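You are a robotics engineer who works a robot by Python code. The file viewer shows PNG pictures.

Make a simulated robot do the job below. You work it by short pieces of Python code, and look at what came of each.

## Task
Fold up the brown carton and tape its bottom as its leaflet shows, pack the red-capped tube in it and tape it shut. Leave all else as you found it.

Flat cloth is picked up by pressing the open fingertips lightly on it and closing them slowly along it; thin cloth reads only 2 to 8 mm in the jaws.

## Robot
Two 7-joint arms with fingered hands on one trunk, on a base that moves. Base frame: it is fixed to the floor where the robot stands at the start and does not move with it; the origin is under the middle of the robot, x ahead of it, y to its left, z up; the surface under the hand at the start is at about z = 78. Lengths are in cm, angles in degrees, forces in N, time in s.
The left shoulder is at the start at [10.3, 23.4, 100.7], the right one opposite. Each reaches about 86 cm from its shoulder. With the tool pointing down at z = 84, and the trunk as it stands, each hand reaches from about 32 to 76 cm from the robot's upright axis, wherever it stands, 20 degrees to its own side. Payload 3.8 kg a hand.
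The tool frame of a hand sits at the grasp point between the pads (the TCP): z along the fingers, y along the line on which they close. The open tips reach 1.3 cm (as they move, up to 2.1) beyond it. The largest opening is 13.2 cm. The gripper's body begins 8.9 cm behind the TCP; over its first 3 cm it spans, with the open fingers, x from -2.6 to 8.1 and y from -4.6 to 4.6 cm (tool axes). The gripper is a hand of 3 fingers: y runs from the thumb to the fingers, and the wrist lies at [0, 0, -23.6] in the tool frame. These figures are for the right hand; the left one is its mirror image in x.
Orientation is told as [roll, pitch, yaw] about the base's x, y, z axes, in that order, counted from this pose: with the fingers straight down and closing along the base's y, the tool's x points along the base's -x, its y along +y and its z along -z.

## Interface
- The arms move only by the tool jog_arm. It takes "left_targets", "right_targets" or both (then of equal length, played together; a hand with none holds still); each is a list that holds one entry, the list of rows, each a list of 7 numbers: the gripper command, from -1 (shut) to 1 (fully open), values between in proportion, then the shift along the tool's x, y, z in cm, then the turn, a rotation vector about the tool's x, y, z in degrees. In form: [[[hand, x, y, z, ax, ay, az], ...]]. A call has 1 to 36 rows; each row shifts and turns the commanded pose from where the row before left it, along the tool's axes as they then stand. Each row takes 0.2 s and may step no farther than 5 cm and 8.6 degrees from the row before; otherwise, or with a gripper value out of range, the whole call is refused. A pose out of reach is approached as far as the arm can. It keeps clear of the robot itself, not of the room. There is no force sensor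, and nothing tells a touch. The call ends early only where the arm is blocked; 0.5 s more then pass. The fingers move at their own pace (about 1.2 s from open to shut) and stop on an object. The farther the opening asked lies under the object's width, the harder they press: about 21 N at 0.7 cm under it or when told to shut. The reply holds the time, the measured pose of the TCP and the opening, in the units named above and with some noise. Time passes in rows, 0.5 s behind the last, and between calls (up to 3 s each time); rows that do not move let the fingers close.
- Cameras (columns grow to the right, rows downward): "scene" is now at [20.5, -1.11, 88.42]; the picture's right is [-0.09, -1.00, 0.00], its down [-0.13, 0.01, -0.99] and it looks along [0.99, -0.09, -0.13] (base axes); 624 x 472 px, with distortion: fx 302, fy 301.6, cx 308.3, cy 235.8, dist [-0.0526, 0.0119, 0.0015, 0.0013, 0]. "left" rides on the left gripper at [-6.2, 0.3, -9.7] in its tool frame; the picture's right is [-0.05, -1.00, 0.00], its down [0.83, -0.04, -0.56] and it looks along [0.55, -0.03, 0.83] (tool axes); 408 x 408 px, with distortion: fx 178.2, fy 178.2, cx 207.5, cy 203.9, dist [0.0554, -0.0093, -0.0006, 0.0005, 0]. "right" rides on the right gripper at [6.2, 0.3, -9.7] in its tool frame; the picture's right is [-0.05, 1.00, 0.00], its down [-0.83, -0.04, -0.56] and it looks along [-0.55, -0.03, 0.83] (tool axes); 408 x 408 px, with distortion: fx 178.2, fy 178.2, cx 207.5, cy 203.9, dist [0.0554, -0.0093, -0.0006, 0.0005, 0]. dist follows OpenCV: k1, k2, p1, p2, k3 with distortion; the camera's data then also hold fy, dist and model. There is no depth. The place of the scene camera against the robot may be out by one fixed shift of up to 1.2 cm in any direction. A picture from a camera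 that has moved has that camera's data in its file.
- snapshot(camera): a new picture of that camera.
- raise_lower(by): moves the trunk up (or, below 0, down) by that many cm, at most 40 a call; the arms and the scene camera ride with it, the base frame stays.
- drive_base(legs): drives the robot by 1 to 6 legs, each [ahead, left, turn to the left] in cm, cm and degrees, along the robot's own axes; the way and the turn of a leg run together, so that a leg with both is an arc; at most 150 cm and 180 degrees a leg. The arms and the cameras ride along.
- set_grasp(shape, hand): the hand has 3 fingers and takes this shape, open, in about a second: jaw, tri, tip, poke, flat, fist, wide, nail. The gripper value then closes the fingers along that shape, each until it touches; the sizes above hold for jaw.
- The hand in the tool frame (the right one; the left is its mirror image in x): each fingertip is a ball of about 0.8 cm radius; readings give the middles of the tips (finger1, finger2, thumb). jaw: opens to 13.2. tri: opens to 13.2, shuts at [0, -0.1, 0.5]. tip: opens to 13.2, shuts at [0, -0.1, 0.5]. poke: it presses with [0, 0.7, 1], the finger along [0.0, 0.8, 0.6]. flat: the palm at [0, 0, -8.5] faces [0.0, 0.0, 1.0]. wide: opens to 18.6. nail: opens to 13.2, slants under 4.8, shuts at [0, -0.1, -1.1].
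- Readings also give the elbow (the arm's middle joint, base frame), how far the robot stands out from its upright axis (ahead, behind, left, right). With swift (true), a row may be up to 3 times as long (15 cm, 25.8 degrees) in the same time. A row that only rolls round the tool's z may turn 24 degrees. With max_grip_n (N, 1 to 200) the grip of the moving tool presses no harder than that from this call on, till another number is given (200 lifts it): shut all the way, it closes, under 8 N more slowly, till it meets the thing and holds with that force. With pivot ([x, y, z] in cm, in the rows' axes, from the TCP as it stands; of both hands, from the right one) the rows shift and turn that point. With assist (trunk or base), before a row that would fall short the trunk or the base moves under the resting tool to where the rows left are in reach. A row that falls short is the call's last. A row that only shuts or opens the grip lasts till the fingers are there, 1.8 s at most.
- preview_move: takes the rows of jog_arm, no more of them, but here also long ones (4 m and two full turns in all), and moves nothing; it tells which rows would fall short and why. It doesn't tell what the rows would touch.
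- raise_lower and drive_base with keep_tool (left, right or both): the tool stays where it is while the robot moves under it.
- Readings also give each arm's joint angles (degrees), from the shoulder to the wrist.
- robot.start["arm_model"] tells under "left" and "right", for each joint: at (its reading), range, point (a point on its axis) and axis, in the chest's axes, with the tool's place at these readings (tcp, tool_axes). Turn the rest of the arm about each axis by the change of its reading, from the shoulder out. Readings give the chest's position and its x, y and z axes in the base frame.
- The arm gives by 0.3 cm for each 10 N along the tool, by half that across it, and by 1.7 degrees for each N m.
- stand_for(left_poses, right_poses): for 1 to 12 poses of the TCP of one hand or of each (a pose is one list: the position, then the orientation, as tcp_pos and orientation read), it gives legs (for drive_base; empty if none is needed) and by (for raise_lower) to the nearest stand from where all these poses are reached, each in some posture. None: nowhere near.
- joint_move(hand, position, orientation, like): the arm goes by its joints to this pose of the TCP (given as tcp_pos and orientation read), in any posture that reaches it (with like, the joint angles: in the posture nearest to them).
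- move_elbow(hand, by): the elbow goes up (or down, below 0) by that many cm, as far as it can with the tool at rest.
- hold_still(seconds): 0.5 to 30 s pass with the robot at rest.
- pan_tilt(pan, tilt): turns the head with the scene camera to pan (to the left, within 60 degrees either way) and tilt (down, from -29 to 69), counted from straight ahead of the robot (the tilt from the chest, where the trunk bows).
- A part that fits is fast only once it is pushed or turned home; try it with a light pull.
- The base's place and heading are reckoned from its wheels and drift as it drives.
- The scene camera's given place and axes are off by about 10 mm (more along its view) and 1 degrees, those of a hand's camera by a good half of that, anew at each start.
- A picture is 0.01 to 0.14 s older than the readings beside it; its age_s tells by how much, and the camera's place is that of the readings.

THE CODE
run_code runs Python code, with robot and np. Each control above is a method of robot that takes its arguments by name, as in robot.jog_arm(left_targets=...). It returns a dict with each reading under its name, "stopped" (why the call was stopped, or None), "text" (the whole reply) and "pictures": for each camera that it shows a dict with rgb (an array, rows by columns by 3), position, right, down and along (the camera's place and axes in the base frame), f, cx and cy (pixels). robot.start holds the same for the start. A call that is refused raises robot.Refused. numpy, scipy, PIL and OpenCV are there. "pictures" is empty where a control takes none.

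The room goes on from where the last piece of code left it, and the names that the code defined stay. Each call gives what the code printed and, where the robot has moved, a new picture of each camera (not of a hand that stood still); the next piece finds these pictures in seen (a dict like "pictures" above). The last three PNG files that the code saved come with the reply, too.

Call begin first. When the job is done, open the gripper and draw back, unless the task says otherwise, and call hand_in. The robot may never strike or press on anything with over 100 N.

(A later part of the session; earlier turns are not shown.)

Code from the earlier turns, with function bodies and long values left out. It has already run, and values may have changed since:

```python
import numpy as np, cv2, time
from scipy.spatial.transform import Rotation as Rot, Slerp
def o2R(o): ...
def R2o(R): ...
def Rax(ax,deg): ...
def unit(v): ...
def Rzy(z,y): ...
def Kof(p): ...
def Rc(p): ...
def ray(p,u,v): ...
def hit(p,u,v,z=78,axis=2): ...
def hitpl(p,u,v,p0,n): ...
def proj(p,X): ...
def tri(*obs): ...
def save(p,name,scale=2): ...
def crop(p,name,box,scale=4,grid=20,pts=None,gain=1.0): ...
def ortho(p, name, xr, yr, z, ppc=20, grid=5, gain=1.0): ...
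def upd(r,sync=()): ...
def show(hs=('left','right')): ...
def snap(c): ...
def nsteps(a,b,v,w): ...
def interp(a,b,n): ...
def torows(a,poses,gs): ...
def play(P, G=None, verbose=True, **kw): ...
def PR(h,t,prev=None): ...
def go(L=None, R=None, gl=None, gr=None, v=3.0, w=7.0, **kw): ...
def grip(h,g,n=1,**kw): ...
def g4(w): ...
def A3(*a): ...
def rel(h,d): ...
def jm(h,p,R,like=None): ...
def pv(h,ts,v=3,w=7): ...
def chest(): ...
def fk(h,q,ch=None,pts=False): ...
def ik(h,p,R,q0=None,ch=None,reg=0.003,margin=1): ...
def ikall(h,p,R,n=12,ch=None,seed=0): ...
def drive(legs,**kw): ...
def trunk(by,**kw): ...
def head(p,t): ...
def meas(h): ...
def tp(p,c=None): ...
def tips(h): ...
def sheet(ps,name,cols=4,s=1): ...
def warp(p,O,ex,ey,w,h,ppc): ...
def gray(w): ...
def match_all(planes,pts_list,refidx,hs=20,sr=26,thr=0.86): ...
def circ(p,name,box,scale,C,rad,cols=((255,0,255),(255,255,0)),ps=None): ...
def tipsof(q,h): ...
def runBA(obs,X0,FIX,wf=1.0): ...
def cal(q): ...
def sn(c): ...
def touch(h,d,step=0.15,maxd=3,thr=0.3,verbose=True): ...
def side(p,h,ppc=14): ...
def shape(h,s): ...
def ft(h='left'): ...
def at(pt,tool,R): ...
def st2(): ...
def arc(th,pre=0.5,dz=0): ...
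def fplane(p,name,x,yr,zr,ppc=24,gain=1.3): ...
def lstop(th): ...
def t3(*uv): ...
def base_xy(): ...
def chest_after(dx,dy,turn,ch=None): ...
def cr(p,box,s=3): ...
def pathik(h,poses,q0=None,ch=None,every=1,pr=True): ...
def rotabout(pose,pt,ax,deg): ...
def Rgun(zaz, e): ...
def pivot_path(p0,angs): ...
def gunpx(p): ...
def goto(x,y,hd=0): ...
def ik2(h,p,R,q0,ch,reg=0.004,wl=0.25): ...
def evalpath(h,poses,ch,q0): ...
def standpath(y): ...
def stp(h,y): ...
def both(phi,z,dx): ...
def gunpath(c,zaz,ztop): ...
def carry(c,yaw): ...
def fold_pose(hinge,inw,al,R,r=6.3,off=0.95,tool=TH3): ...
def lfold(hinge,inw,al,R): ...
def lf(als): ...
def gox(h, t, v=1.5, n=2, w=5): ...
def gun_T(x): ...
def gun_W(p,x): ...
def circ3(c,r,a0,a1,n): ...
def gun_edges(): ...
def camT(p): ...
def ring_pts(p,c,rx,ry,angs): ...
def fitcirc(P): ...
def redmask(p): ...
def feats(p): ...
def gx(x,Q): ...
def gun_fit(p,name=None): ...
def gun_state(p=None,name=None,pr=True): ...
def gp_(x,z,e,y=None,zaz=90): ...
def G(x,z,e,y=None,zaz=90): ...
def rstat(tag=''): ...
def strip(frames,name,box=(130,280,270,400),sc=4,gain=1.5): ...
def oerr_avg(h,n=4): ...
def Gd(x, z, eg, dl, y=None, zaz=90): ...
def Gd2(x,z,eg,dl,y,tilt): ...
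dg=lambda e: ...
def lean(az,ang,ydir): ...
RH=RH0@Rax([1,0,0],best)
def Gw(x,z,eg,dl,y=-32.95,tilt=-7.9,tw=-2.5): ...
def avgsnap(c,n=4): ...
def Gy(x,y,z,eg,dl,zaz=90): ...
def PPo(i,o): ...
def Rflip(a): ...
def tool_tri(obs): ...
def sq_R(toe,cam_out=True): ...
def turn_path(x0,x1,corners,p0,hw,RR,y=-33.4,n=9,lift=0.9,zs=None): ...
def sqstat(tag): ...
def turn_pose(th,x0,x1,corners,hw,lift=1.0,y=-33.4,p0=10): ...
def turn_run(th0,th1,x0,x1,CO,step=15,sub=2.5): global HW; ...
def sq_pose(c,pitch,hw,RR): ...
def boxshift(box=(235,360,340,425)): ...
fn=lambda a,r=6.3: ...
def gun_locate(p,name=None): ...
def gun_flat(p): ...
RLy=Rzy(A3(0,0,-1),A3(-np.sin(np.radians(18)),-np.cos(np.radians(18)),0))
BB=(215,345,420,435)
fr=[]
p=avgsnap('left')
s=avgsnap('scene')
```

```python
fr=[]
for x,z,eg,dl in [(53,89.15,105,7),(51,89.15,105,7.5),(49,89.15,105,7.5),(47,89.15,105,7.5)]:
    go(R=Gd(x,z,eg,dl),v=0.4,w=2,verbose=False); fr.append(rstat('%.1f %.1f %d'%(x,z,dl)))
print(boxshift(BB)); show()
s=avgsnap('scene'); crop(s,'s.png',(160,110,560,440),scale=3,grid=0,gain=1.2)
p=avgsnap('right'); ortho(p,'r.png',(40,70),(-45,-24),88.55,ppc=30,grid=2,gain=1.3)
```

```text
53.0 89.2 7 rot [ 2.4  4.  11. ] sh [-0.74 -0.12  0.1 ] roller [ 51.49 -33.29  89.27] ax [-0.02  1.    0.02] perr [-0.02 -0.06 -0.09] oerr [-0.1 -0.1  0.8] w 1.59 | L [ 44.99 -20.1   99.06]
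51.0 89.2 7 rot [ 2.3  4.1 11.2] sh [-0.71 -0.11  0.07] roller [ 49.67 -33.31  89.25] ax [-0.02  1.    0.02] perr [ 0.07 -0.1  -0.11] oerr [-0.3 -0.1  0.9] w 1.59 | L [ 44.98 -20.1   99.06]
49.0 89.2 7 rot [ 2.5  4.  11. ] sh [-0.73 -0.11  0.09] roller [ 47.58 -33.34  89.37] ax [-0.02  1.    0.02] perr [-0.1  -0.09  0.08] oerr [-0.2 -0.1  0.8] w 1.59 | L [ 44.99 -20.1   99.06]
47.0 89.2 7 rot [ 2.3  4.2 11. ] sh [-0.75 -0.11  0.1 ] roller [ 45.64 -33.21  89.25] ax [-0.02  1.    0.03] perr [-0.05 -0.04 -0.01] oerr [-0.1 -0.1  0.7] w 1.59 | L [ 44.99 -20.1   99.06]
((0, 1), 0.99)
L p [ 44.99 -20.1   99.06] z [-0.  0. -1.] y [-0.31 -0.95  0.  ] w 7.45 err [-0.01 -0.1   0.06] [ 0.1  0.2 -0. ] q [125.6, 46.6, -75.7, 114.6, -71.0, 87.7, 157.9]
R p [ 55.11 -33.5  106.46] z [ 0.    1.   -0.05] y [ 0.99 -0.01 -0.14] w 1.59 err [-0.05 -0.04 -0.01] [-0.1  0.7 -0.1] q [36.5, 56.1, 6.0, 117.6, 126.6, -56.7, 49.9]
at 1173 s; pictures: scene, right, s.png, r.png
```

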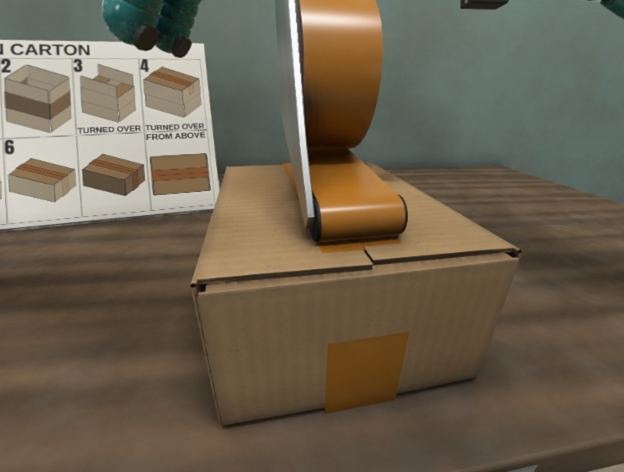

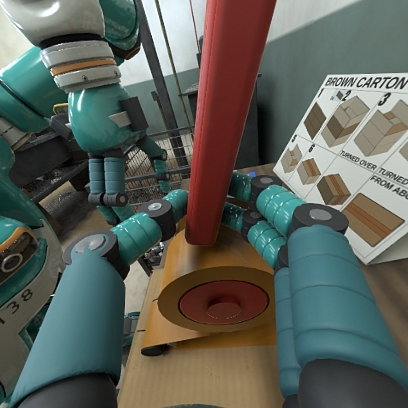

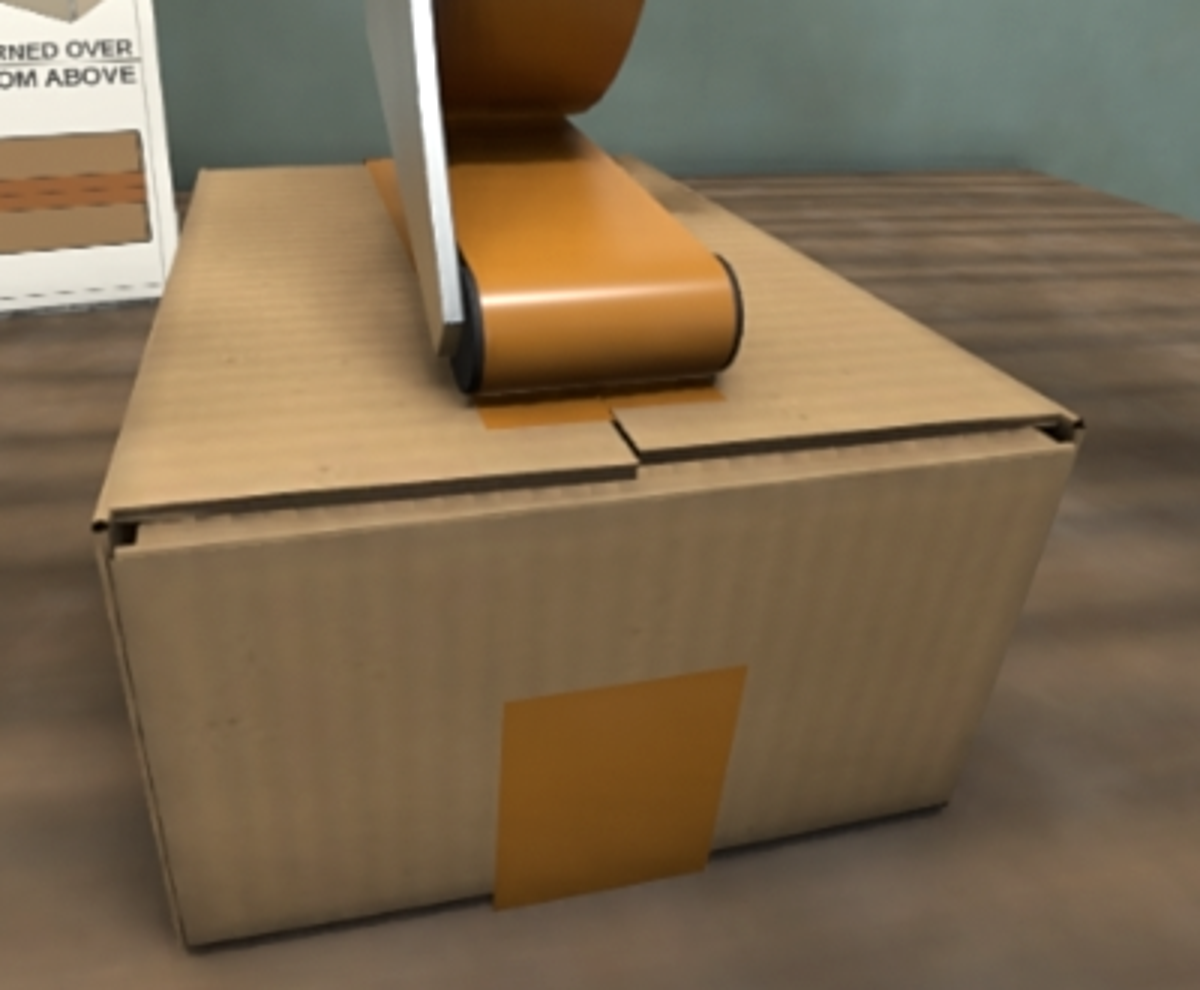

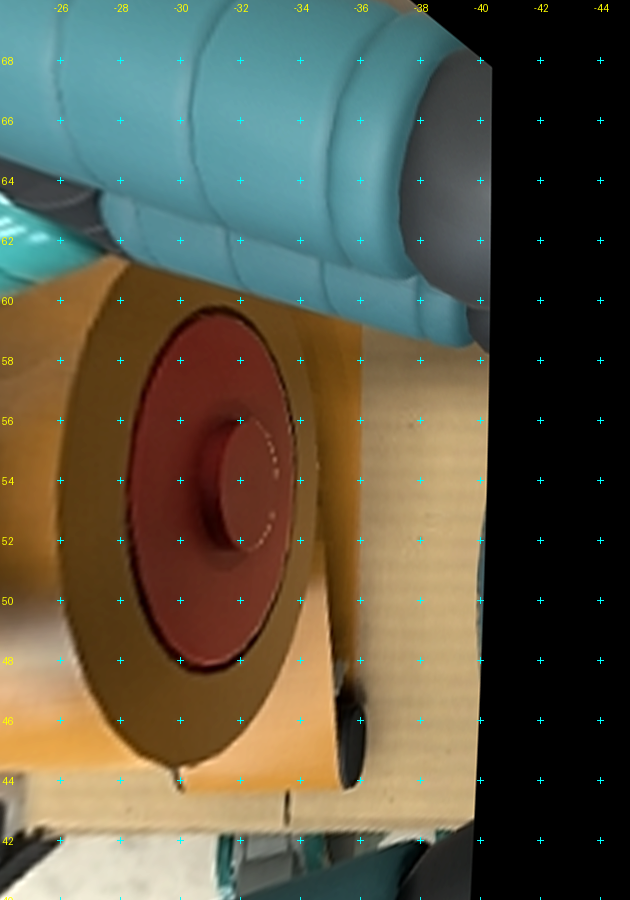

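```python
for x,z,eg,dl in [(45.9,89.15,105,7.5),(45.0,89.15,105,7.5)]:
    go(R=Gd(x,z,eg,dl),v=0.3,w=2,verbose=False); rstat('%.1f %.1f %d'%(x,z,dl))
s1=avgsnap('scene')
for x,z,eg,dl in [(45.3,89.2,105,2),(45.0,89.9,105,2)]:
    go(R=Gd(x,z,eg,dl),v=0.4,w=2,verbose=False); rstat('%.1f %.1f %d'%(x,z,dl))
print(boxshift(BB),oerr_avg('right',2))
s=avgsnap('scene'); strip([s1,s],'s.png',box=(290,170,450,300),sc=4,gain=1.3)
```

```text
45.9 89.2 7 rot [ 1.5  4.4 11. ] sh [-0.75 -0.12  0.06] roller [ 44.37 -33.16  89.17] ax [-0.    1.    0.02] perr [-0.18 -0.09 -0.11] oerr [-0.3 -0.1  0.8] w 1.77 | L [ 44.98 -20.1   99.06]
45.0 89.2 7 rot [ 1.5  4.6 11.6] sh [-0.76 -0.13  0.06] roller [ 43.44 -32.97  89.21] ax [-0.    1.    0.03] perr [-0.03  0.04 -0.16] oerr [-0.2 -0.1  0.8] w 1.77 | L [ 44.98 -20.1   99.06]
45.3 89.2 2 rot [1.6 4.8 6.8] sh [-0.93 -0.07  0.14] roller [ 43.43 -32.81  89.15] ax [-0.01  1.    0.04] perr [-0.14  0.07 -0.14] oerr [ 0.2 -0.1  0.1] w 1.77 | L [ 45.   -20.1   99.06]
45.0 89.9 2 rot [1.2 6.5 4.7] sh [-0.93 -0.02  0.17] roller [ 43.83 -32.2   89.54] ax [0.01 1.   0.06] perr [-0.14  0.04 -0.11] oerr [ 0. -0. -0.] w 1.77 | L [ 45.   -20.1   99.06]
((0, 1), 0.99) (array([ 0.04,  0.  , -0.14]), array([-0.13,  0.04, -0.12]))
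at 1179 s; pictures: scene, right, s.png
```

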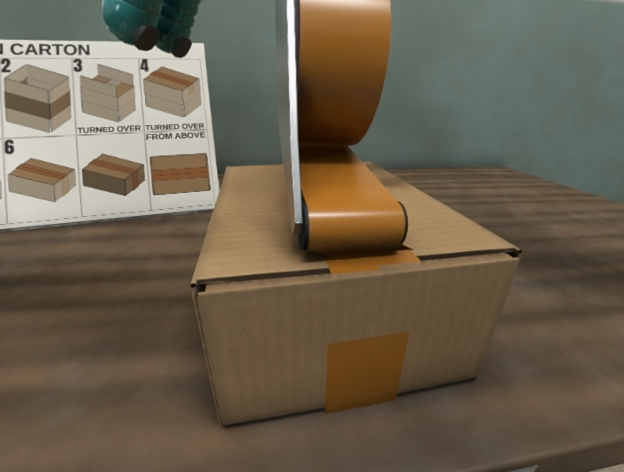

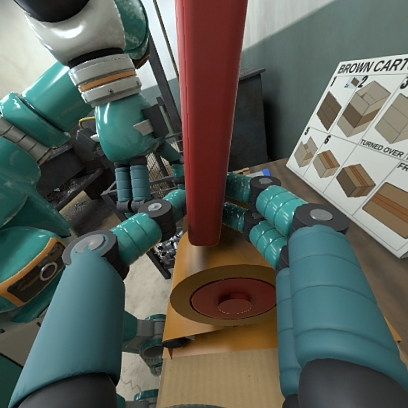

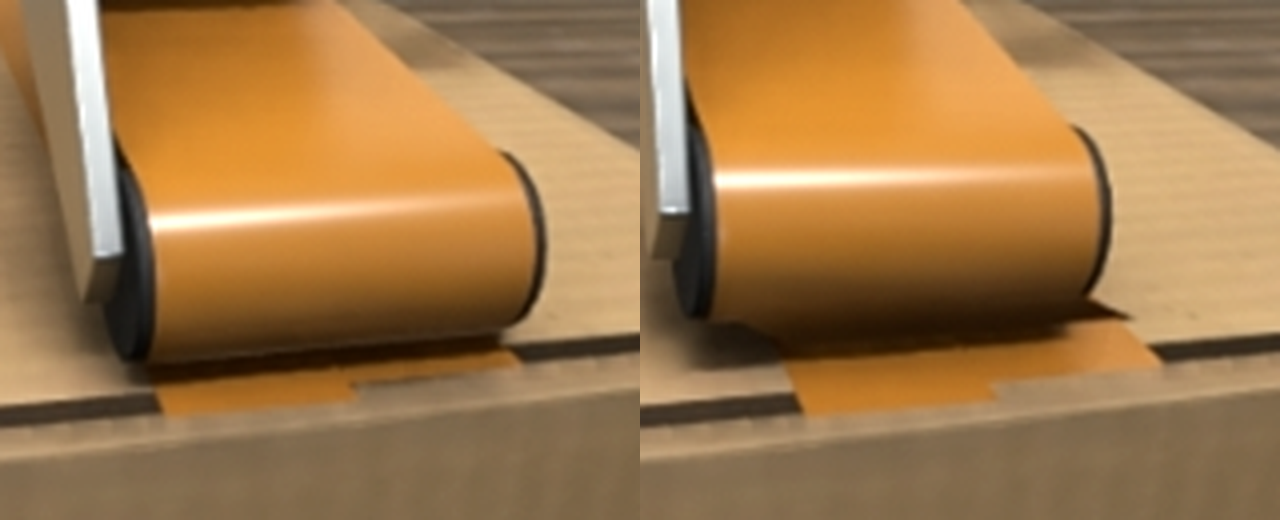

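```python
go(R=Gd2(43.6,90.3,105,4.5,-33.35,-6.5),v=0.5,w=2,verbose=False); rstat('level')
b,hd=base_xy(); d=Rax([0,0,1],-hd)@(A3(-12,-23,0)-b); print(d)
drive([[float(d[0]),float(d[1]),0]],keep_tool='right'); print(base_xy())
rstat('driven'); show()
head(-20,15)
s=avgsnap('scene'); crop(s,'s.png',(200,130,480,350),scale=4,grid=10,gain=1.2)
```

```text
level rot [1.8 7.4 4.9] sh [-0.9  -0.05  0.15] roller [ 43.29 -33.23  89.35] ax [-0.02  1.    0.02] perr [-0.06 -0.07 -0.29] oerr [-0.2 -0.1 -0.1] w 1.77 | L [ 45.01 -20.1   99.05]
[-19.49   7.98   0.  ]
None [] [-14.14, -21.05, 3.2] [66.4, 28.0, 36.0, 51.9]
(array([-11.82, -22.43,   0.  ]), 9.3)
driven rot [1.3 7.9 4.1] sh [-0.89 -0.01  0.12] roller [ 43.56 -33.12  89.27] ax [-0.01  1.    0.03] perr [0. 0. 0.] oerr [0. 0. 0.] w 1.81 | L [ 24.69 -15.65  99.1 ]
L p [ 24.69 -15.65  99.1 ] z [-0.  0. -1.] y [-0.31 -0.95  0.  ] w 7.45 err [0. 0. 0.] [0. 0. 0.] q [125.6, 46.6, -75.7, 114.6, -71.0, 87.7, 157.9]
R p [ 51.64 -33.46 107.33] z [-0.02  0.99 -0.11] y [ 0.98 -0.   -0.18] w 1.81 err [0. 0. 0.] [0. 0. 0.] q [66.4, 53.4, -4.4, 69.1, 127.6, -81.3, 37.0]
at 1186 s; pictures: scene, right, left, s.png
```

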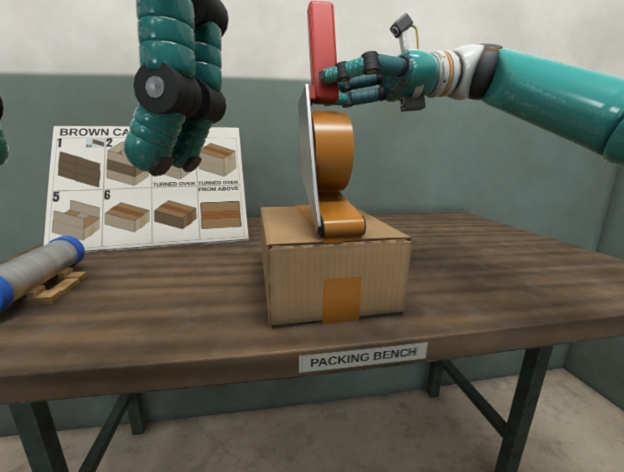

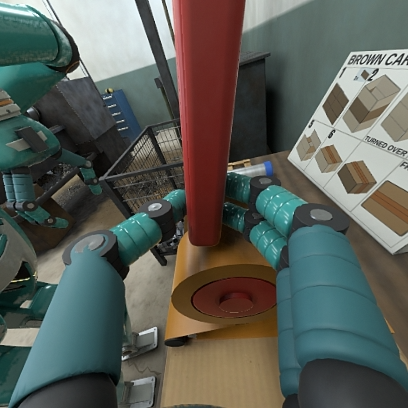

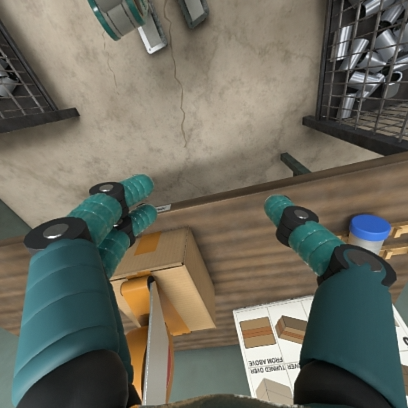

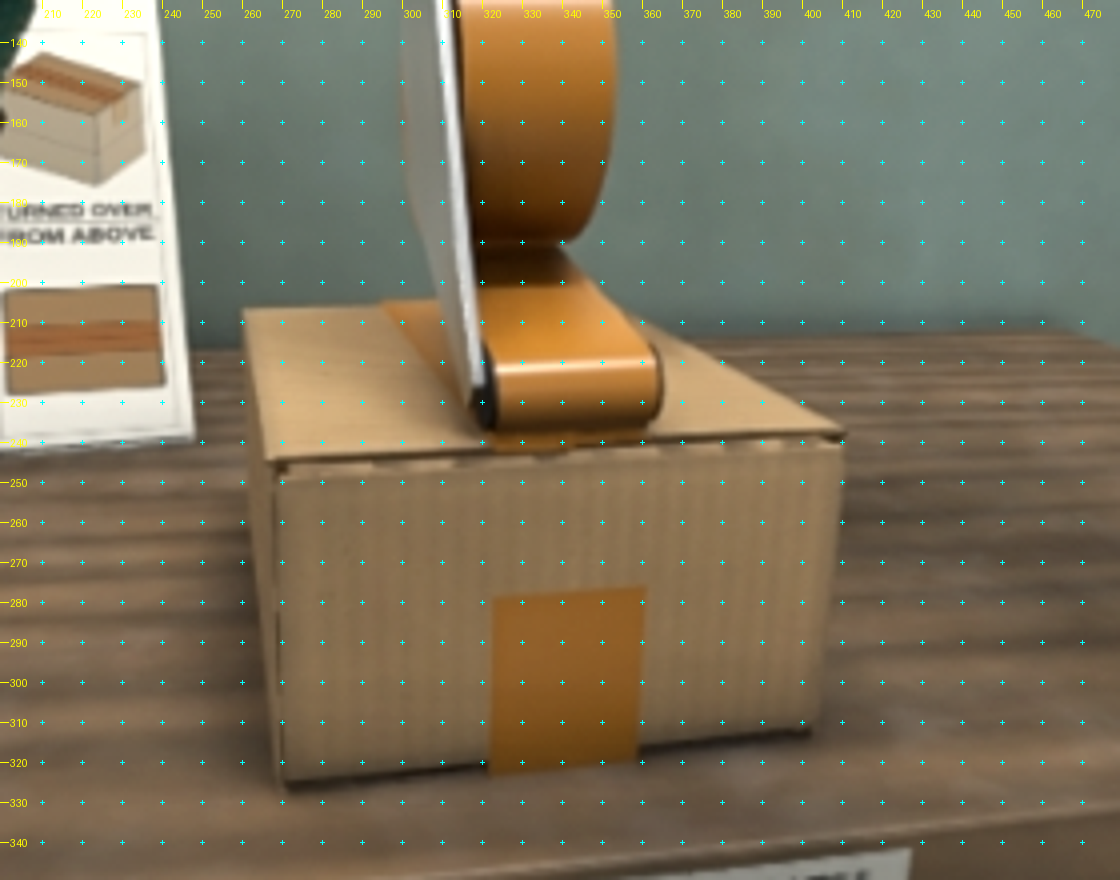

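```python
grip('left',g4(3.5))
go(L=[(A3(36,-16,101),RLy),(A3(47,-19,99),RH)],verbose=False); show(['left'])
for eg,z,dl in [(90,90.2,4),(75,90.15,3.5),(60,90.1,3),(45,90.05,2.5),(30,90.0,2)]:
    ok=go(R=Gd2(43.5,z,eg,dl,-33.35,-7.3),v=2,w=3,verbose=False); rstat(str(eg))
    if not ok: break
show(['right'])
s=avgsnap('scene'); p=avgsnap('left'); crop(s,'s.png',(200,130,480,350),scale=4,grid=10,gain=1.2); crop(p,'l.png',(0,0,408,408),scale=2.5,grid=20,gain=1.2)
```

```text
L p [ 24.72 -15.65  99.09] z [-0.  0. -1.] y [-0.31 -0.95  0.  ] w 3.55 err [ 0.03  0.   -0.01] [0. 0. 0.] q [125.6, 46.6, -75.7, 114.6, -71.0, 87.7, 157.9]
L p [ 46.88 -18.95  98.98] z [ 0.18 -0.65 -0.74] y [-0.88 -0.44  0.17] w 3.55 err [-0.12  0.05 -0.02] [-0.3 -0.1  0. ] q [103.1, 43.7, -60.0, 79.3, -74.0, 63.4, 74.9]
90 rot [2.2 6.6 5.1] sh [-0.94 -0.02  0.17] roller [ 43.21 -33.66  89.36] ax [-0.03  1.   -0.01] perr [ 0.1  -0.01 -0.17] oerr [-0.1  0.   0.2] w 1.79 | L [ 46.87 -18.95  98.98]
75 rot [1.9 6.2 5.8] sh [-0.93 -0.02  0.19] roller [ 42.92 -33.88  89.4 ] ax [-0.02  1.   -0.02] perr [ 0.11 -0.17  0.02] oerr [-0.1  0.1  0.3] w 1.78 | L [ 46.87 -18.95  98.98]
60 rot [1.5 6.  5.4] sh [-0.98 -0.01  0.25] roller [ 43.12 -33.71  89.37] ax [-0.01  1.   -0.03] perr [-0.1  -0.03  0.19] oerr [-0.2  0.1 -0.2] w 1.78 | L [ 46.84 -18.95  98.98]
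45 rot [0.9 6.  3.2] sh [-0.99  0.05  0.29] roller [ 44.01 -33.62  89.54] ax [ 0.01  1.   -0.02] perr [0.01 0.01 0.1 ] oerr [-0.2  0.1 -0.4] w 1.77 | L [ 46.85 -18.94  98.99]
30 rot [0.4 6.1 2.3] sh [-0.91  0.06  0.25] roller [ 44.04 -33.61  89.76] ax [ 0.02  1.   -0.02] perr [-0.06  0.06  0.16] oerr [ 0.  -0.  -0.2] w 1.77 | L [ 46.84 -18.94  99.  ]
R p [ 28.75 -33.29 102.35] z [ 0.11  0.99 -0.06] y [0.47 0.   0.88] w 1.77 err [-0.06  0.06  0.16] [-0.1 -0.1 -0. ] q [20.0, 38.3, 24.8, 130.7, 114.4, -68.9, -14.2]
at 1198 s; pictures: scene, right, left, s.png, l.png
```

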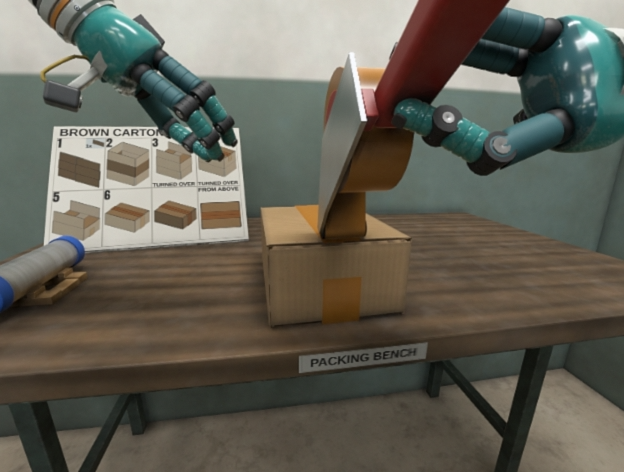

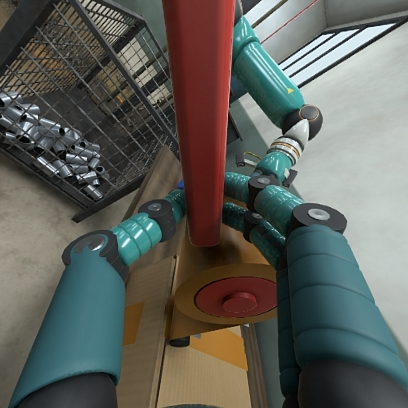

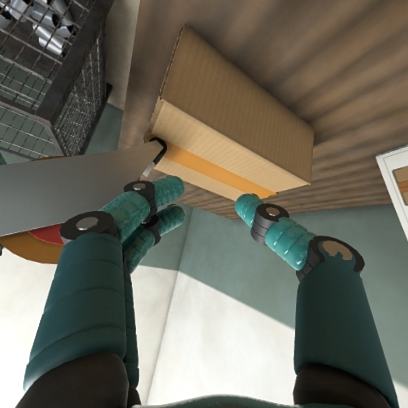

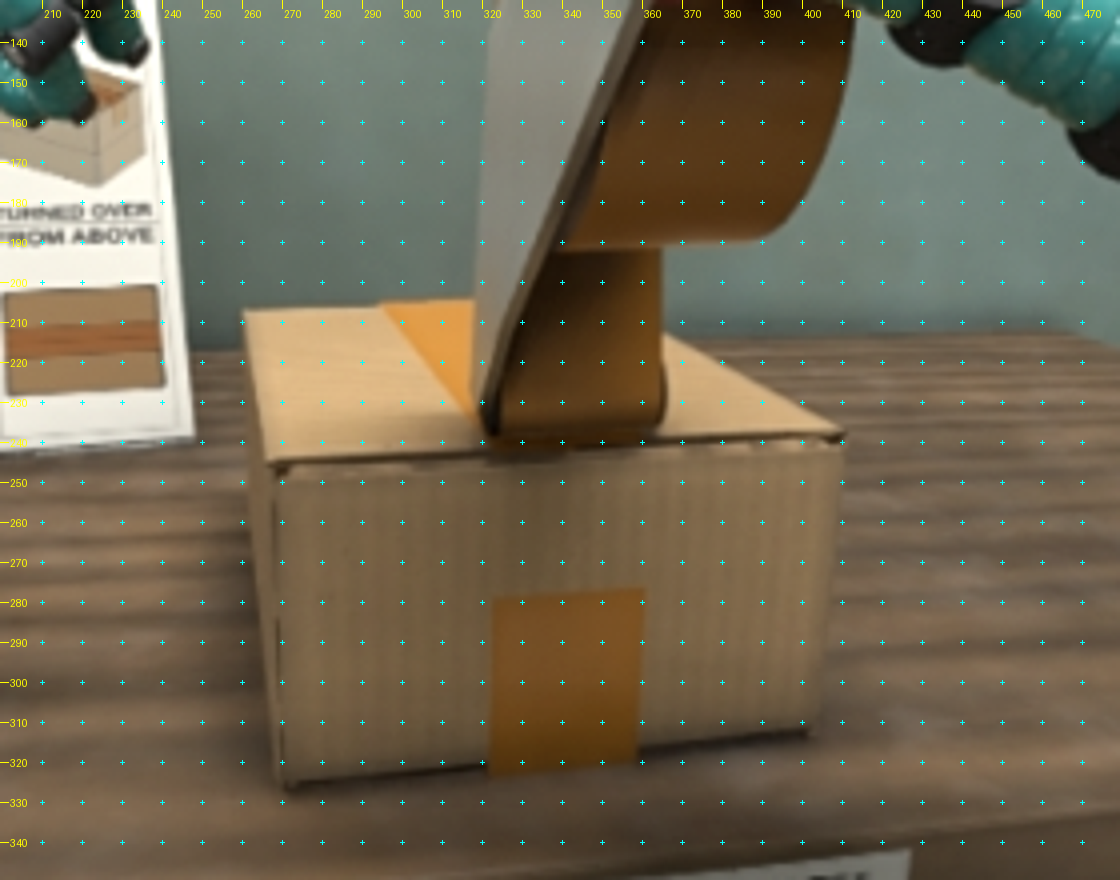

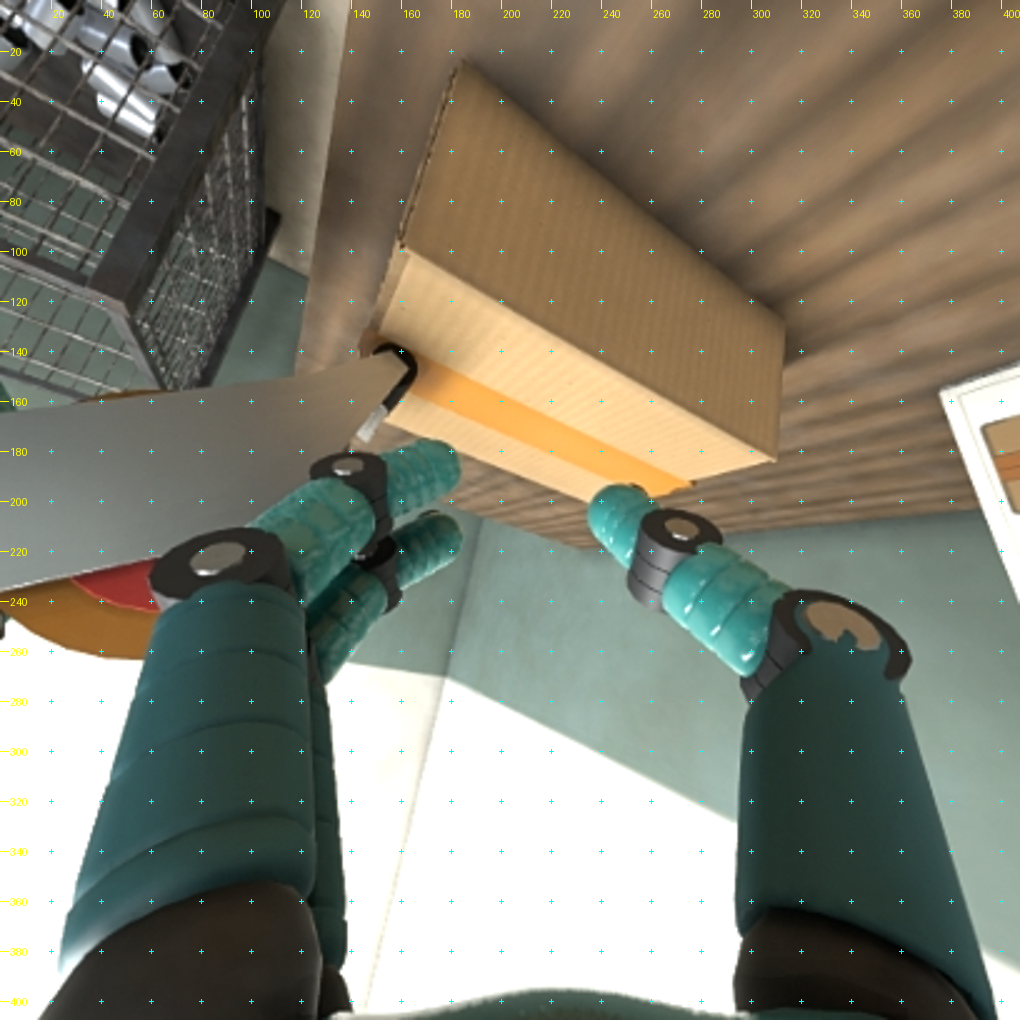

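```python
for nm,a,b in [('NLb',(270,325.5),(183.5,23.5)),('NLt',(267,245.5),(160.5,98)),('FLt',(260.5,206.5),(310,184))]: print(nm,tri((s,*a),(p,*b)))
print(hit(p,183.5,23.5,z=78.2),hit(p,160.5,98,z=88.35),hit(p,310,184,z=88.45))
print('tab',hit(s,322.5,279,z=42.2,axis=0),hit(s,361,276,z=42.2,axis=0),'roller',hit(s,325,230,z=43,axis=0),hit(s,364,230,z=43,axis=0))
ref=snap('scene'); BB=(262,290,410,332)
go(L=(A3(53.5,-29,94),RH),verbose=False)
gox('left',(A3(53.5,-31.5,91.0),RH),v=1.5)
touch('left',A3(0,0,-1),step=0.15,maxd=1.8,thr=0.3)
print(tips('left'),boxshift(BB)); show(['left'])
```

```text
NLb (array([ 41.9 , -24.92,  78.45]), [0.09, 0.09])
NLt (array([ 42.01, -24.89,  88.5 ]), [0.14, 0.14])
FLt (array([ 65.6 , -24.92,  88.67]), [0.05, 0.05])
[ 41.93 -25.2   78.2 ] [ 42.05 -25.27  88.35] [ 66.07 -25.26  88.45]
tab [ 42.2  -31.24  83.82] [ 42.2  -36.06  83.86] roller [ 43.   -31.61  89.63] [ 43.   -36.41  89.44]
L p [ 53.52 -31.56  90.95] z [ 0.18 -0.64 -0.75] y [-0.88 -0.44  0.17] w 3.55 err [-0.07 -0.01 -0.12] [-0.3 -0.1 -0.1] q [107.2, 13.4, -63.1, 38.8, -75.3, 59.6, 59.9]
touch [-0.06, -0.07, -0.05, -0.01, 0.14, 0.26, 0.44] [ 53.36 -31.6   90.46]
[[ 50.74 -32.3   89.72]
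 [ 51.66 -33.83  91.3 ]
 [ 55.74 -30.77  89.78]] ((0, 0), 0.99)
L p [ 53.36 -31.6   90.46] z [ 0.18 -0.64 -0.74] y [-0.88 -0.44  0.17] w 3.45 err [-0.23 -0.05  0.44] [-0.5 -0.5 -0.1] q [106.4, 13.4, -63.3, 39.3, -75.7, 58.6, 59.7]
at 1204 s; pictures: scene, left
```

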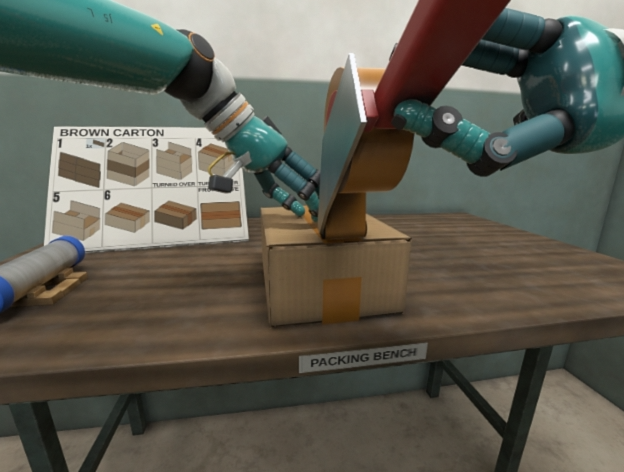

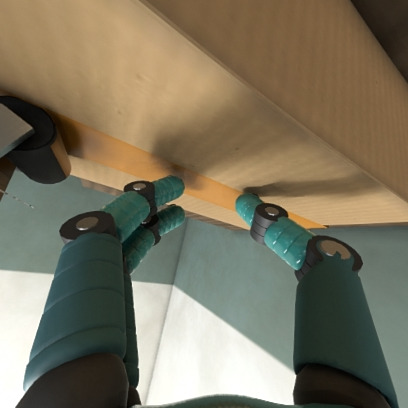

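```python
YW=-33.1; TW=-6.5
fr=[]
for x,z,eg,dl in [(42.6,90.2,22,3),(41.3,89.9,15,4),(40.3,89.0,12,5),(40.2,87.6,12,6)]:
    ok=go(R=Gd2(x,z,eg,dl,YW,TW),v=1.0,w=3,verbose=False); fr.append(rstat('%.1f %.1f %d'%(x,z,eg)))
    if not ok: break
print(oerr_avg('right',2),boxshift(BB)); show(['right'])
p=avgsnap('right'); crop(p,'r.png',(110,270,290,408),scale=6,grid=10,gain=1.5)
```

```text
42.6 90.2 22 rot [-0.1  4.8  3.7] sh [-0.85  0.03  0.19] roller [ 43.07 -33.61  89.72] ax [ 0.03  1.   -0.01] perr [ 0.01 -0.08 -0.02] oerr [0.1 0.1 0.1] w 1.77 | L [ 53.34 -31.51  90.26]
41.3 89.9 15 rot [-0.5  4.6  6.4] sh [-0.94  0.01  0.25] roller [ 41.81 -33.4   89.22] ax [0.04 1.   0.01] perr [0.12 0.09 0.17] oerr [-0.2  0.   0.1] w 1.76 | L [ 53.34 -31.51  90.26]
40.3 89.0 12 rot [-0.1  3.9  8.2] sh [-0.94 -0.04  0.24] roller [ 40.64 -33.73  88.01] ax [0.05 1.   0.  ] perr [0.06 0.06 0.14] oerr [-0.1 -0.1  0.2] w 1.81 | L [ 53.33 -31.52  90.25]
40.2 87.6 12 rot [-0.1  4.1  8.1] sh [-0.91 -0.04  0.22] roller [ 40.76 -33.7   86.89] ax [0.04 1.   0.01] perr [ 0.12 -0.04 -0.03] oerr [-0.3  0.   0. ] w 1.81 | L [ 53.34 -31.52  90.25]
(array([-0.28, -0.01,  0.04]), array([ 0.14, -0.04, -0.02])) ((0, 0), 0.93)
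R p [ 22.63 -33.14  94.78] z [ 0.11  0.99 -0.01] y [ 0.1  -0.01  0.99] w 1.78 err [ 0.14 -0.04 -0.02] [ 0.3  0.  -0.1] q [5.4, 22.7, 24.2, 134.4, 112.3, -75.7, -50.6]
at 1210 s; pictures: scene, right, r.png
```

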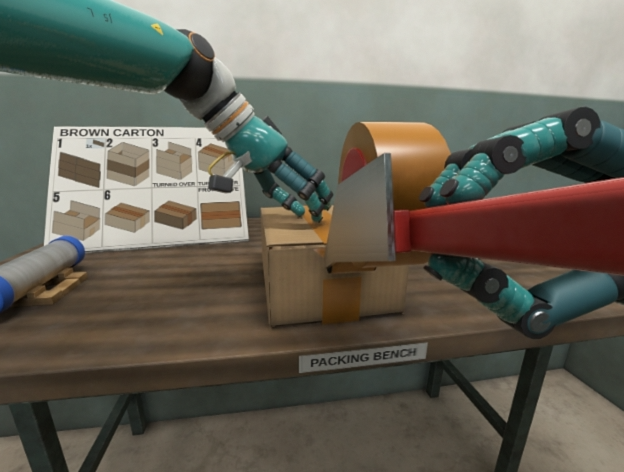

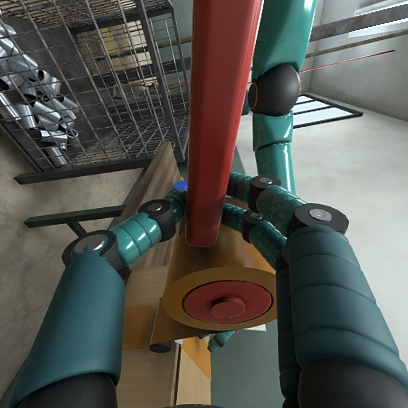

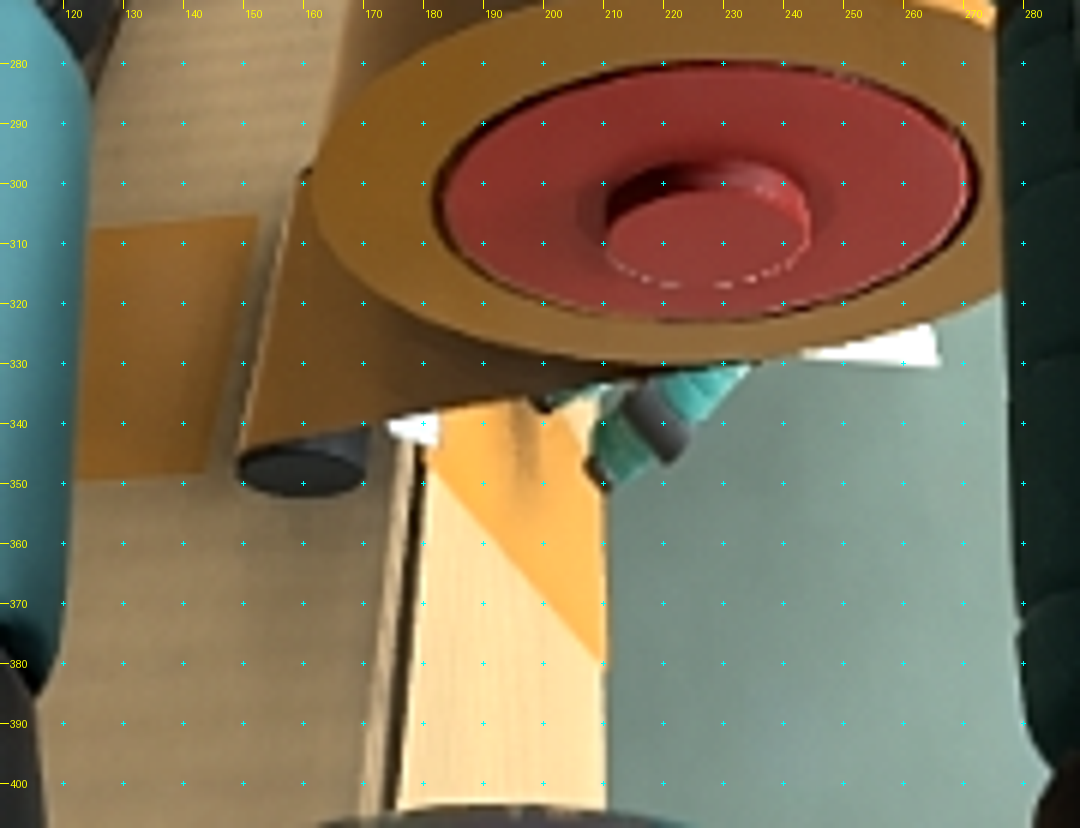

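```python
YW=-33.55; TW=-4.0
fr=[]
for x,z,eg,dl in [(40.2,87.6,12,7.5),(40.6,87.5,12,8),(40.9,87.5,12,10),(40.95,87.5,12,14),(41.0,87.5,12,17)]:
    ok=go(R=Gd2(x,z,eg,dl,YW,TW),v=0.4,w=2,verbose=False); fr.append(rstat('%.1f %.1f %d'%(x,z,dl)))
    if not ok: break
print(oerr_avg('right',3),boxshift((262,290,320,332)))
p=avgsnap('right'); crop(p,'r.png',(110,270,290,408),scale=6,grid=10,gain=1.5)
```

```text
40.2 87.6 7 rot [0.5 4.  8.4] sh [-0.94 -0.04  0.25] roller [ 41.02 -33.45  87.65] ax [ 0.    1.   -0.01] perr [0.12 0.   0.19] oerr [ 0.1 -0.2 -0.3] w 1.78 | L [ 53.33 -31.51  90.27]
40.6 87.5 8 rot [ 1.   4.  10.1] sh [-0.95 -0.06  0.26] roller [ 41.16 -33.35  86.97] ax [-0.    1.   -0.01] perr [0.07 0.05 0.11] oerr [-0.1  0.   0.1] w 1.77 | L [ 53.3  -31.55  90.24]
40.9 87.5 10 rot [ 2.   4.5 12.5] sh [-0.8  -0.09  0.17] roller [ 41.   -33.33  86.91] ax [-0.01  1.   -0.03] perr [-0.15  0.07  0.19] oerr [-0.   0.1  0.5] w 1.71 | L [ 53.29 -31.54  90.26]
41.0 87.5 14 rot [ 2.7  5.3 16.3] sh [-0.49 -0.13 -0.07] roller [ 40.75 -33.44  86.91] ax [-0.03  1.   -0.04] perr [-0.13 -0.02  0.11] oerr [0.1 0.2 0.8] w 1.7 | L [ 53.33 -31.5   90.28]
41.0 87.5 17 rot [ 3.2  6.1 19.1] sh [-0.19 -0.18 -0.28] roller [ 40.52 -33.42  86.85] ax [-0.05  1.   -0.04] perr [-0.13 -0.03 -0.01] oerr [0.2 0.3 1. ] w 1.7 | L [ 53.3  -31.54  90.26]
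(array([0.22, 0.31, 0.99]), array([-0.12, -0.03, -0.01])) ((0, 0), 0.99)
at 1216 s; pictures: scene, right, r.png
```

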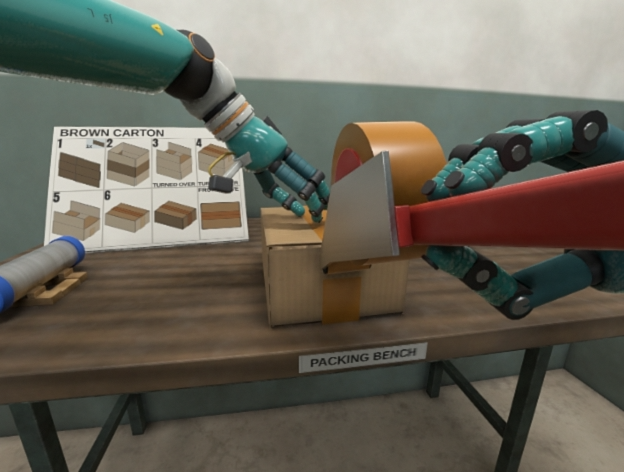

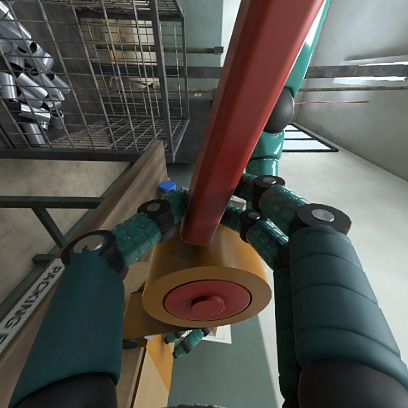

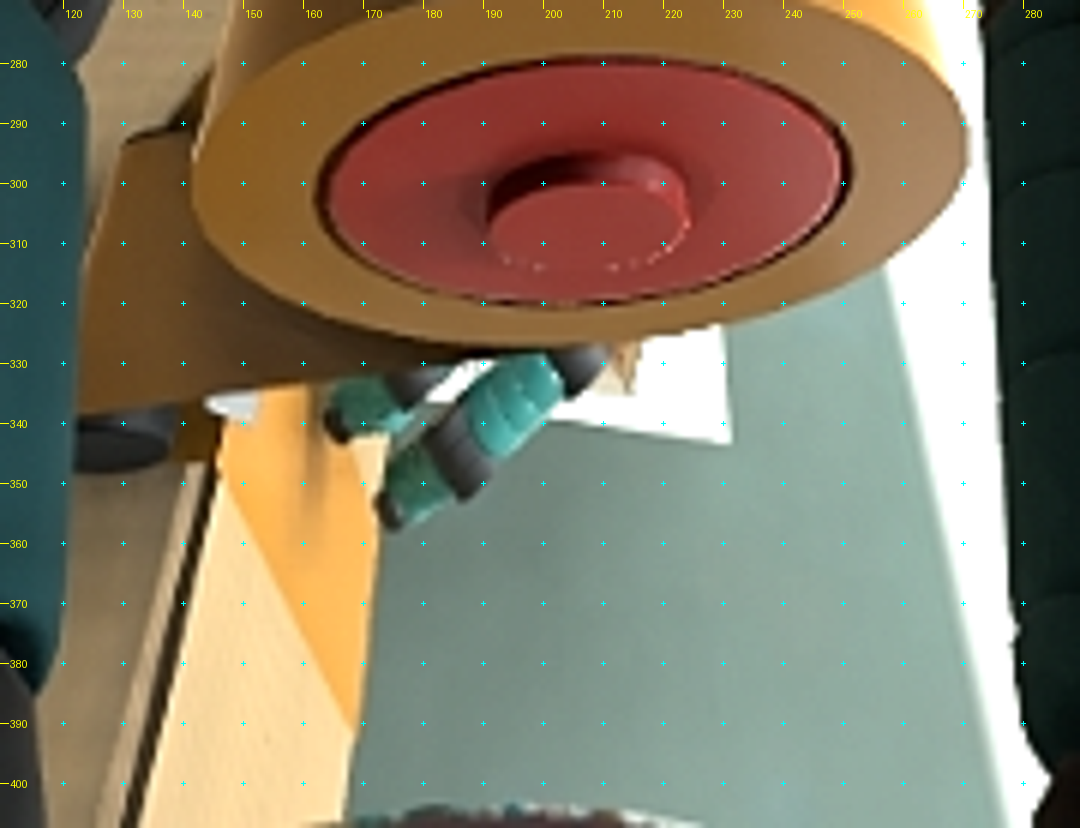

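```python
fr=[]
for x,z,eg,dl in [(41.0,87.5,12,16),(41.0,86.3,12,16),(41.0,85.0,12,16),(41.0,84.2,12,16),(41.0,83.5,12,16)]:
    ok=go(R=Gd2(x,z,eg,dl,YW,TW),v=0.3,w=2,verbose=False); fr.append(rstat('%.1f %.1f %d'%(x,z,dl)))
    if not ok: break
print(oerr_avg('right',3),boxshift((262,290,320,332))); show(['right'])
p=avgsnap('right'); crop(p,'r.png',(110,270,290,408),scale=6,grid=10,gain=1.5)
```

```text
41.0 87.5 16 rot [ 3.3  6.1 18.6] sh [-0.22 -0.18 -0.26] roller [ 40.53 -33.41  86.79] ax [-0.05  1.   -0.04] perr [-0.1  -0.03  0.05] oerr [0.2 0.3 0.8] w 1.71 | L [ 53.34 -31.52  90.25]
41.0 86.3 16 rot [ 2.9  5.6 18.4] sh [-0.3  -0.15 -0.18] roller [ 40.66 -33.46  85.62] ax [-0.04  1.   -0.04] perr [-0.09 -0.04 -0.04] oerr [0.2 0.3 0.7] w 1.77 | L [ 53.32 -31.53  90.25]
41.0 85.0 16 rot [ 3.3  5.9 18.7] sh [-0.18 -0.16 -0.28] roller [ 40.53 -33.47  84.38] ax [-0.04  1.   -0.04] perr [-0.06  0.03  0.13] oerr [0.2 0.2 0.7] w 1.72 | L [ 53.33 -31.51  90.27]
41.0 84.2 16 rot [ 3.   6.  18.4] sh [-0.24 -0.16 -0.23] roller [ 40.73 -33.41  83.63] ax [-0.04  1.   -0.04] perr [-0.   -0.03  0.01] oerr [0.3 0.3 0.5] w 1.72 | L [ 53.32 -31.52  90.26]
41.0 83.5 16 rot [ 2.9  5.8 18.4] sh [-0.25 -0.16 -0.23] roller [ 40.74 -33.4   83.02] ax [-0.04  1.   -0.04] perr [0.   0.03 0.11] oerr [0.3 0.3 0.5] w 1.75 | L [ 53.32 -31.52  90.26]
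(array([0.26, 0.27, 0.49]), array([0.  , 0.03, 0.12])) ((0, 0), 0.96)
R p [ 23.36 -33.52  91.17] z [ 0.07  1.   -0.  ] y [-0.06  0.    1.  ] w 1.74 err [0.   0.03 0.12] [-0.2  0.5  0.2] q [6.4, 20.4, 22.5, 126.6, 112.6, -81.3, -67.6]
at 1222 s; pictures: scene, right, r.png
```

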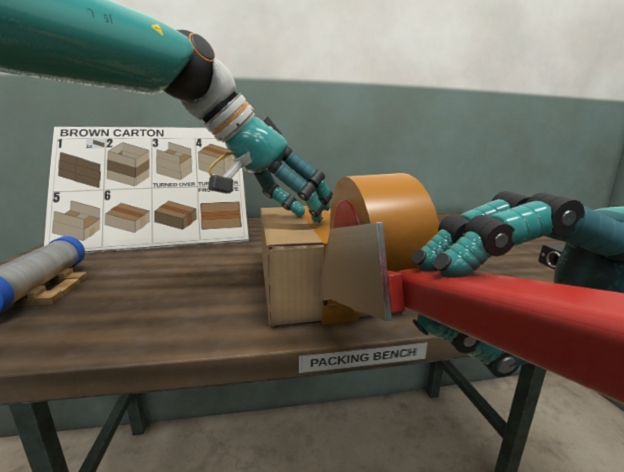

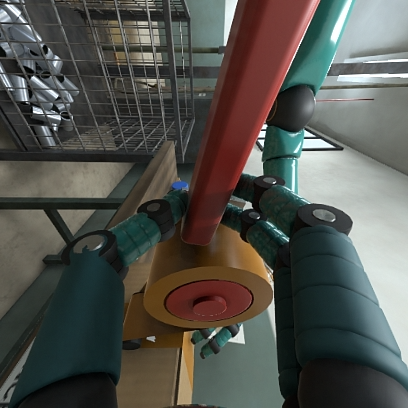

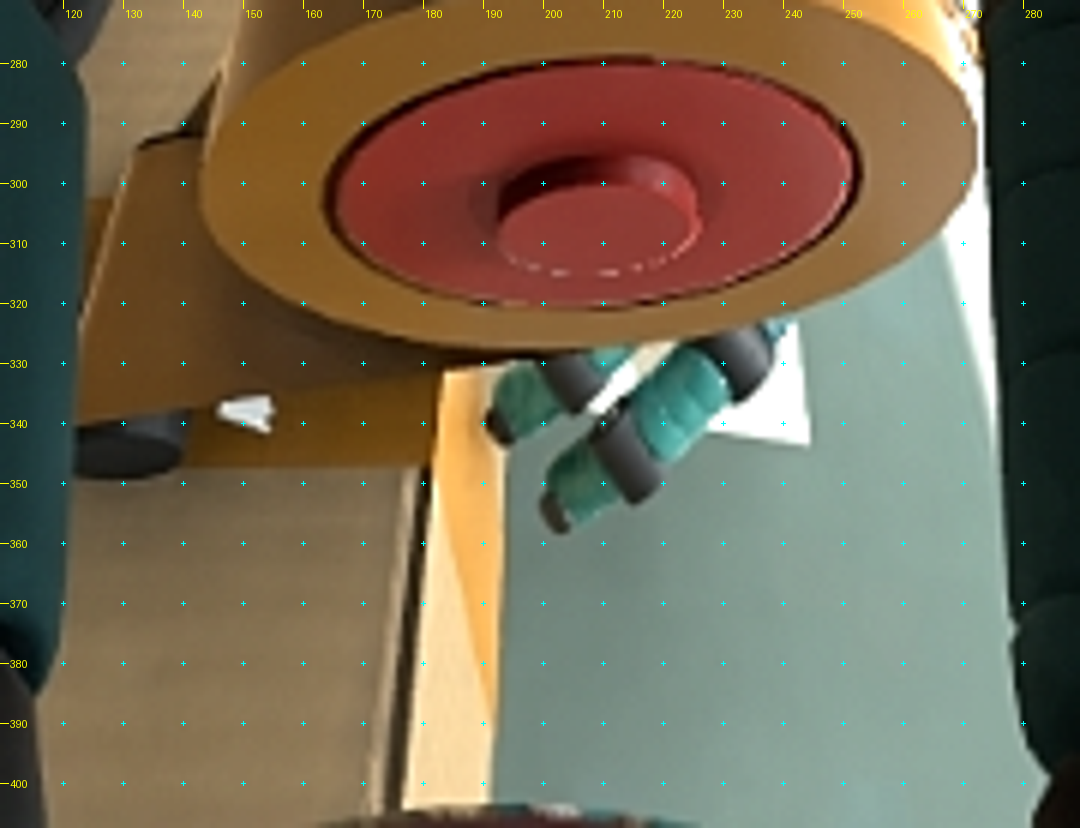

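```python
def gst(tag):
    p=rstat(tag); x,rc,ax,_=gun_state(p,pr=False); P,R=p['R']; xg=R@Rot.from_rotvec(x[:3]).as_matrix()[:,0]
    print('     eg actual %.1f'%np.degrees(np.arctan2(xg[2],-xg[0])),boxshift((262,290,320,332))); return p
fr=[]
for x,z,eg,dl in [(40.9,83.4,13,14),(40.85,83.3,20,13.5),(40.8,83.2,30,13),(40.8,83.1,38,12.5)]:
    ok=go(R=Gd2(x,z,eg,dl,YW,TW),v=1.2,w=3,verbose=False); fr.append(gst('%.1f %.1f %d %d'%(x,z,eg,dl)))
    if not ok: break
print(oerr_avg('right',2)); show(['right'])
strip([fr[1],fr[-1]],'r.png',box=(110,290,230,380),sc=6,gain=1.8)
s=avgsnap('scene'); crop(s,'s.png',(240,150,440,350),scale=5,grid=10,gain=1.4)
```

```text
40.9 83.4 13 14 rot [ 2.4  6.1 17. ] sh [-0.38 -0.15 -0.13] roller [ 40.75 -33.3   82.74] ax [-0.04  1.   -0.03] perr [0.05 0.03 0.1 ] oerr [ 0.1 -0.3  0.2] w 1.76 | L [ 53.35 -31.52  90.25]
     eg actual 16.3 ((0, 0), 0.96)
40.9 83.3 20 13 rot [ 1.8  5.7 16.2] sh [-0.58 -0.16  0.01] roller [ 40.88 -33.26  82.51] ax [-0.03  1.   -0.01] perr [ 0.09 -0.02 -0.06] oerr [ 0.  -0.3  0.3] w 1.75 | L [ 53.37 -31.52  90.24]
     eg actual 23.1 ((0, 0), 0.96)
40.8 83.2 30 13 rot [ 1.9  7.3 15.4] sh [-0.57 -0.16 -0.01] roller [ 40.77 -32.69  82.77] ax [-0.06  1.    0.  ] perr [-0.01  0.02  0.06] oerr [-0.3 -0.1 -0.3] w 1.76 | L [ 53.38 -31.51  90.24]
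     eg actual 32.2 ((-1, 0), 0.9)
40.8 83.1 38 12 rot [ 1.7  7.9 14.5] sh [-0.62 -0.17  0.01] roller [ 40.92 -32.43  82.75] ax [-0.07  1.    0.02] perr [0.06 0.07 0.07] oerr [ 0.1  0.  -0.3] w 1.76 | L [ 53.38 -31.49  90.25]
     eg actual 39.8 ((-3, 0), 0.88)
(array([ 0.21,  0.02, -0.33]), array([0.06, 0.07, 0.05]))
R p [ 28.24 -33.49  97.56] z [ 0.06  1.   -0.03] y [0.43 0.   0.9 ] w 1.76 err [0.06 0.06 0.04] [-0.2 -0.3  0.1] q [16.6, 33.5, 21.9, 125.7, 116.1, -73.1, -28.1]
at 1227 s; pictures: scene, right, r.png, s.png
```

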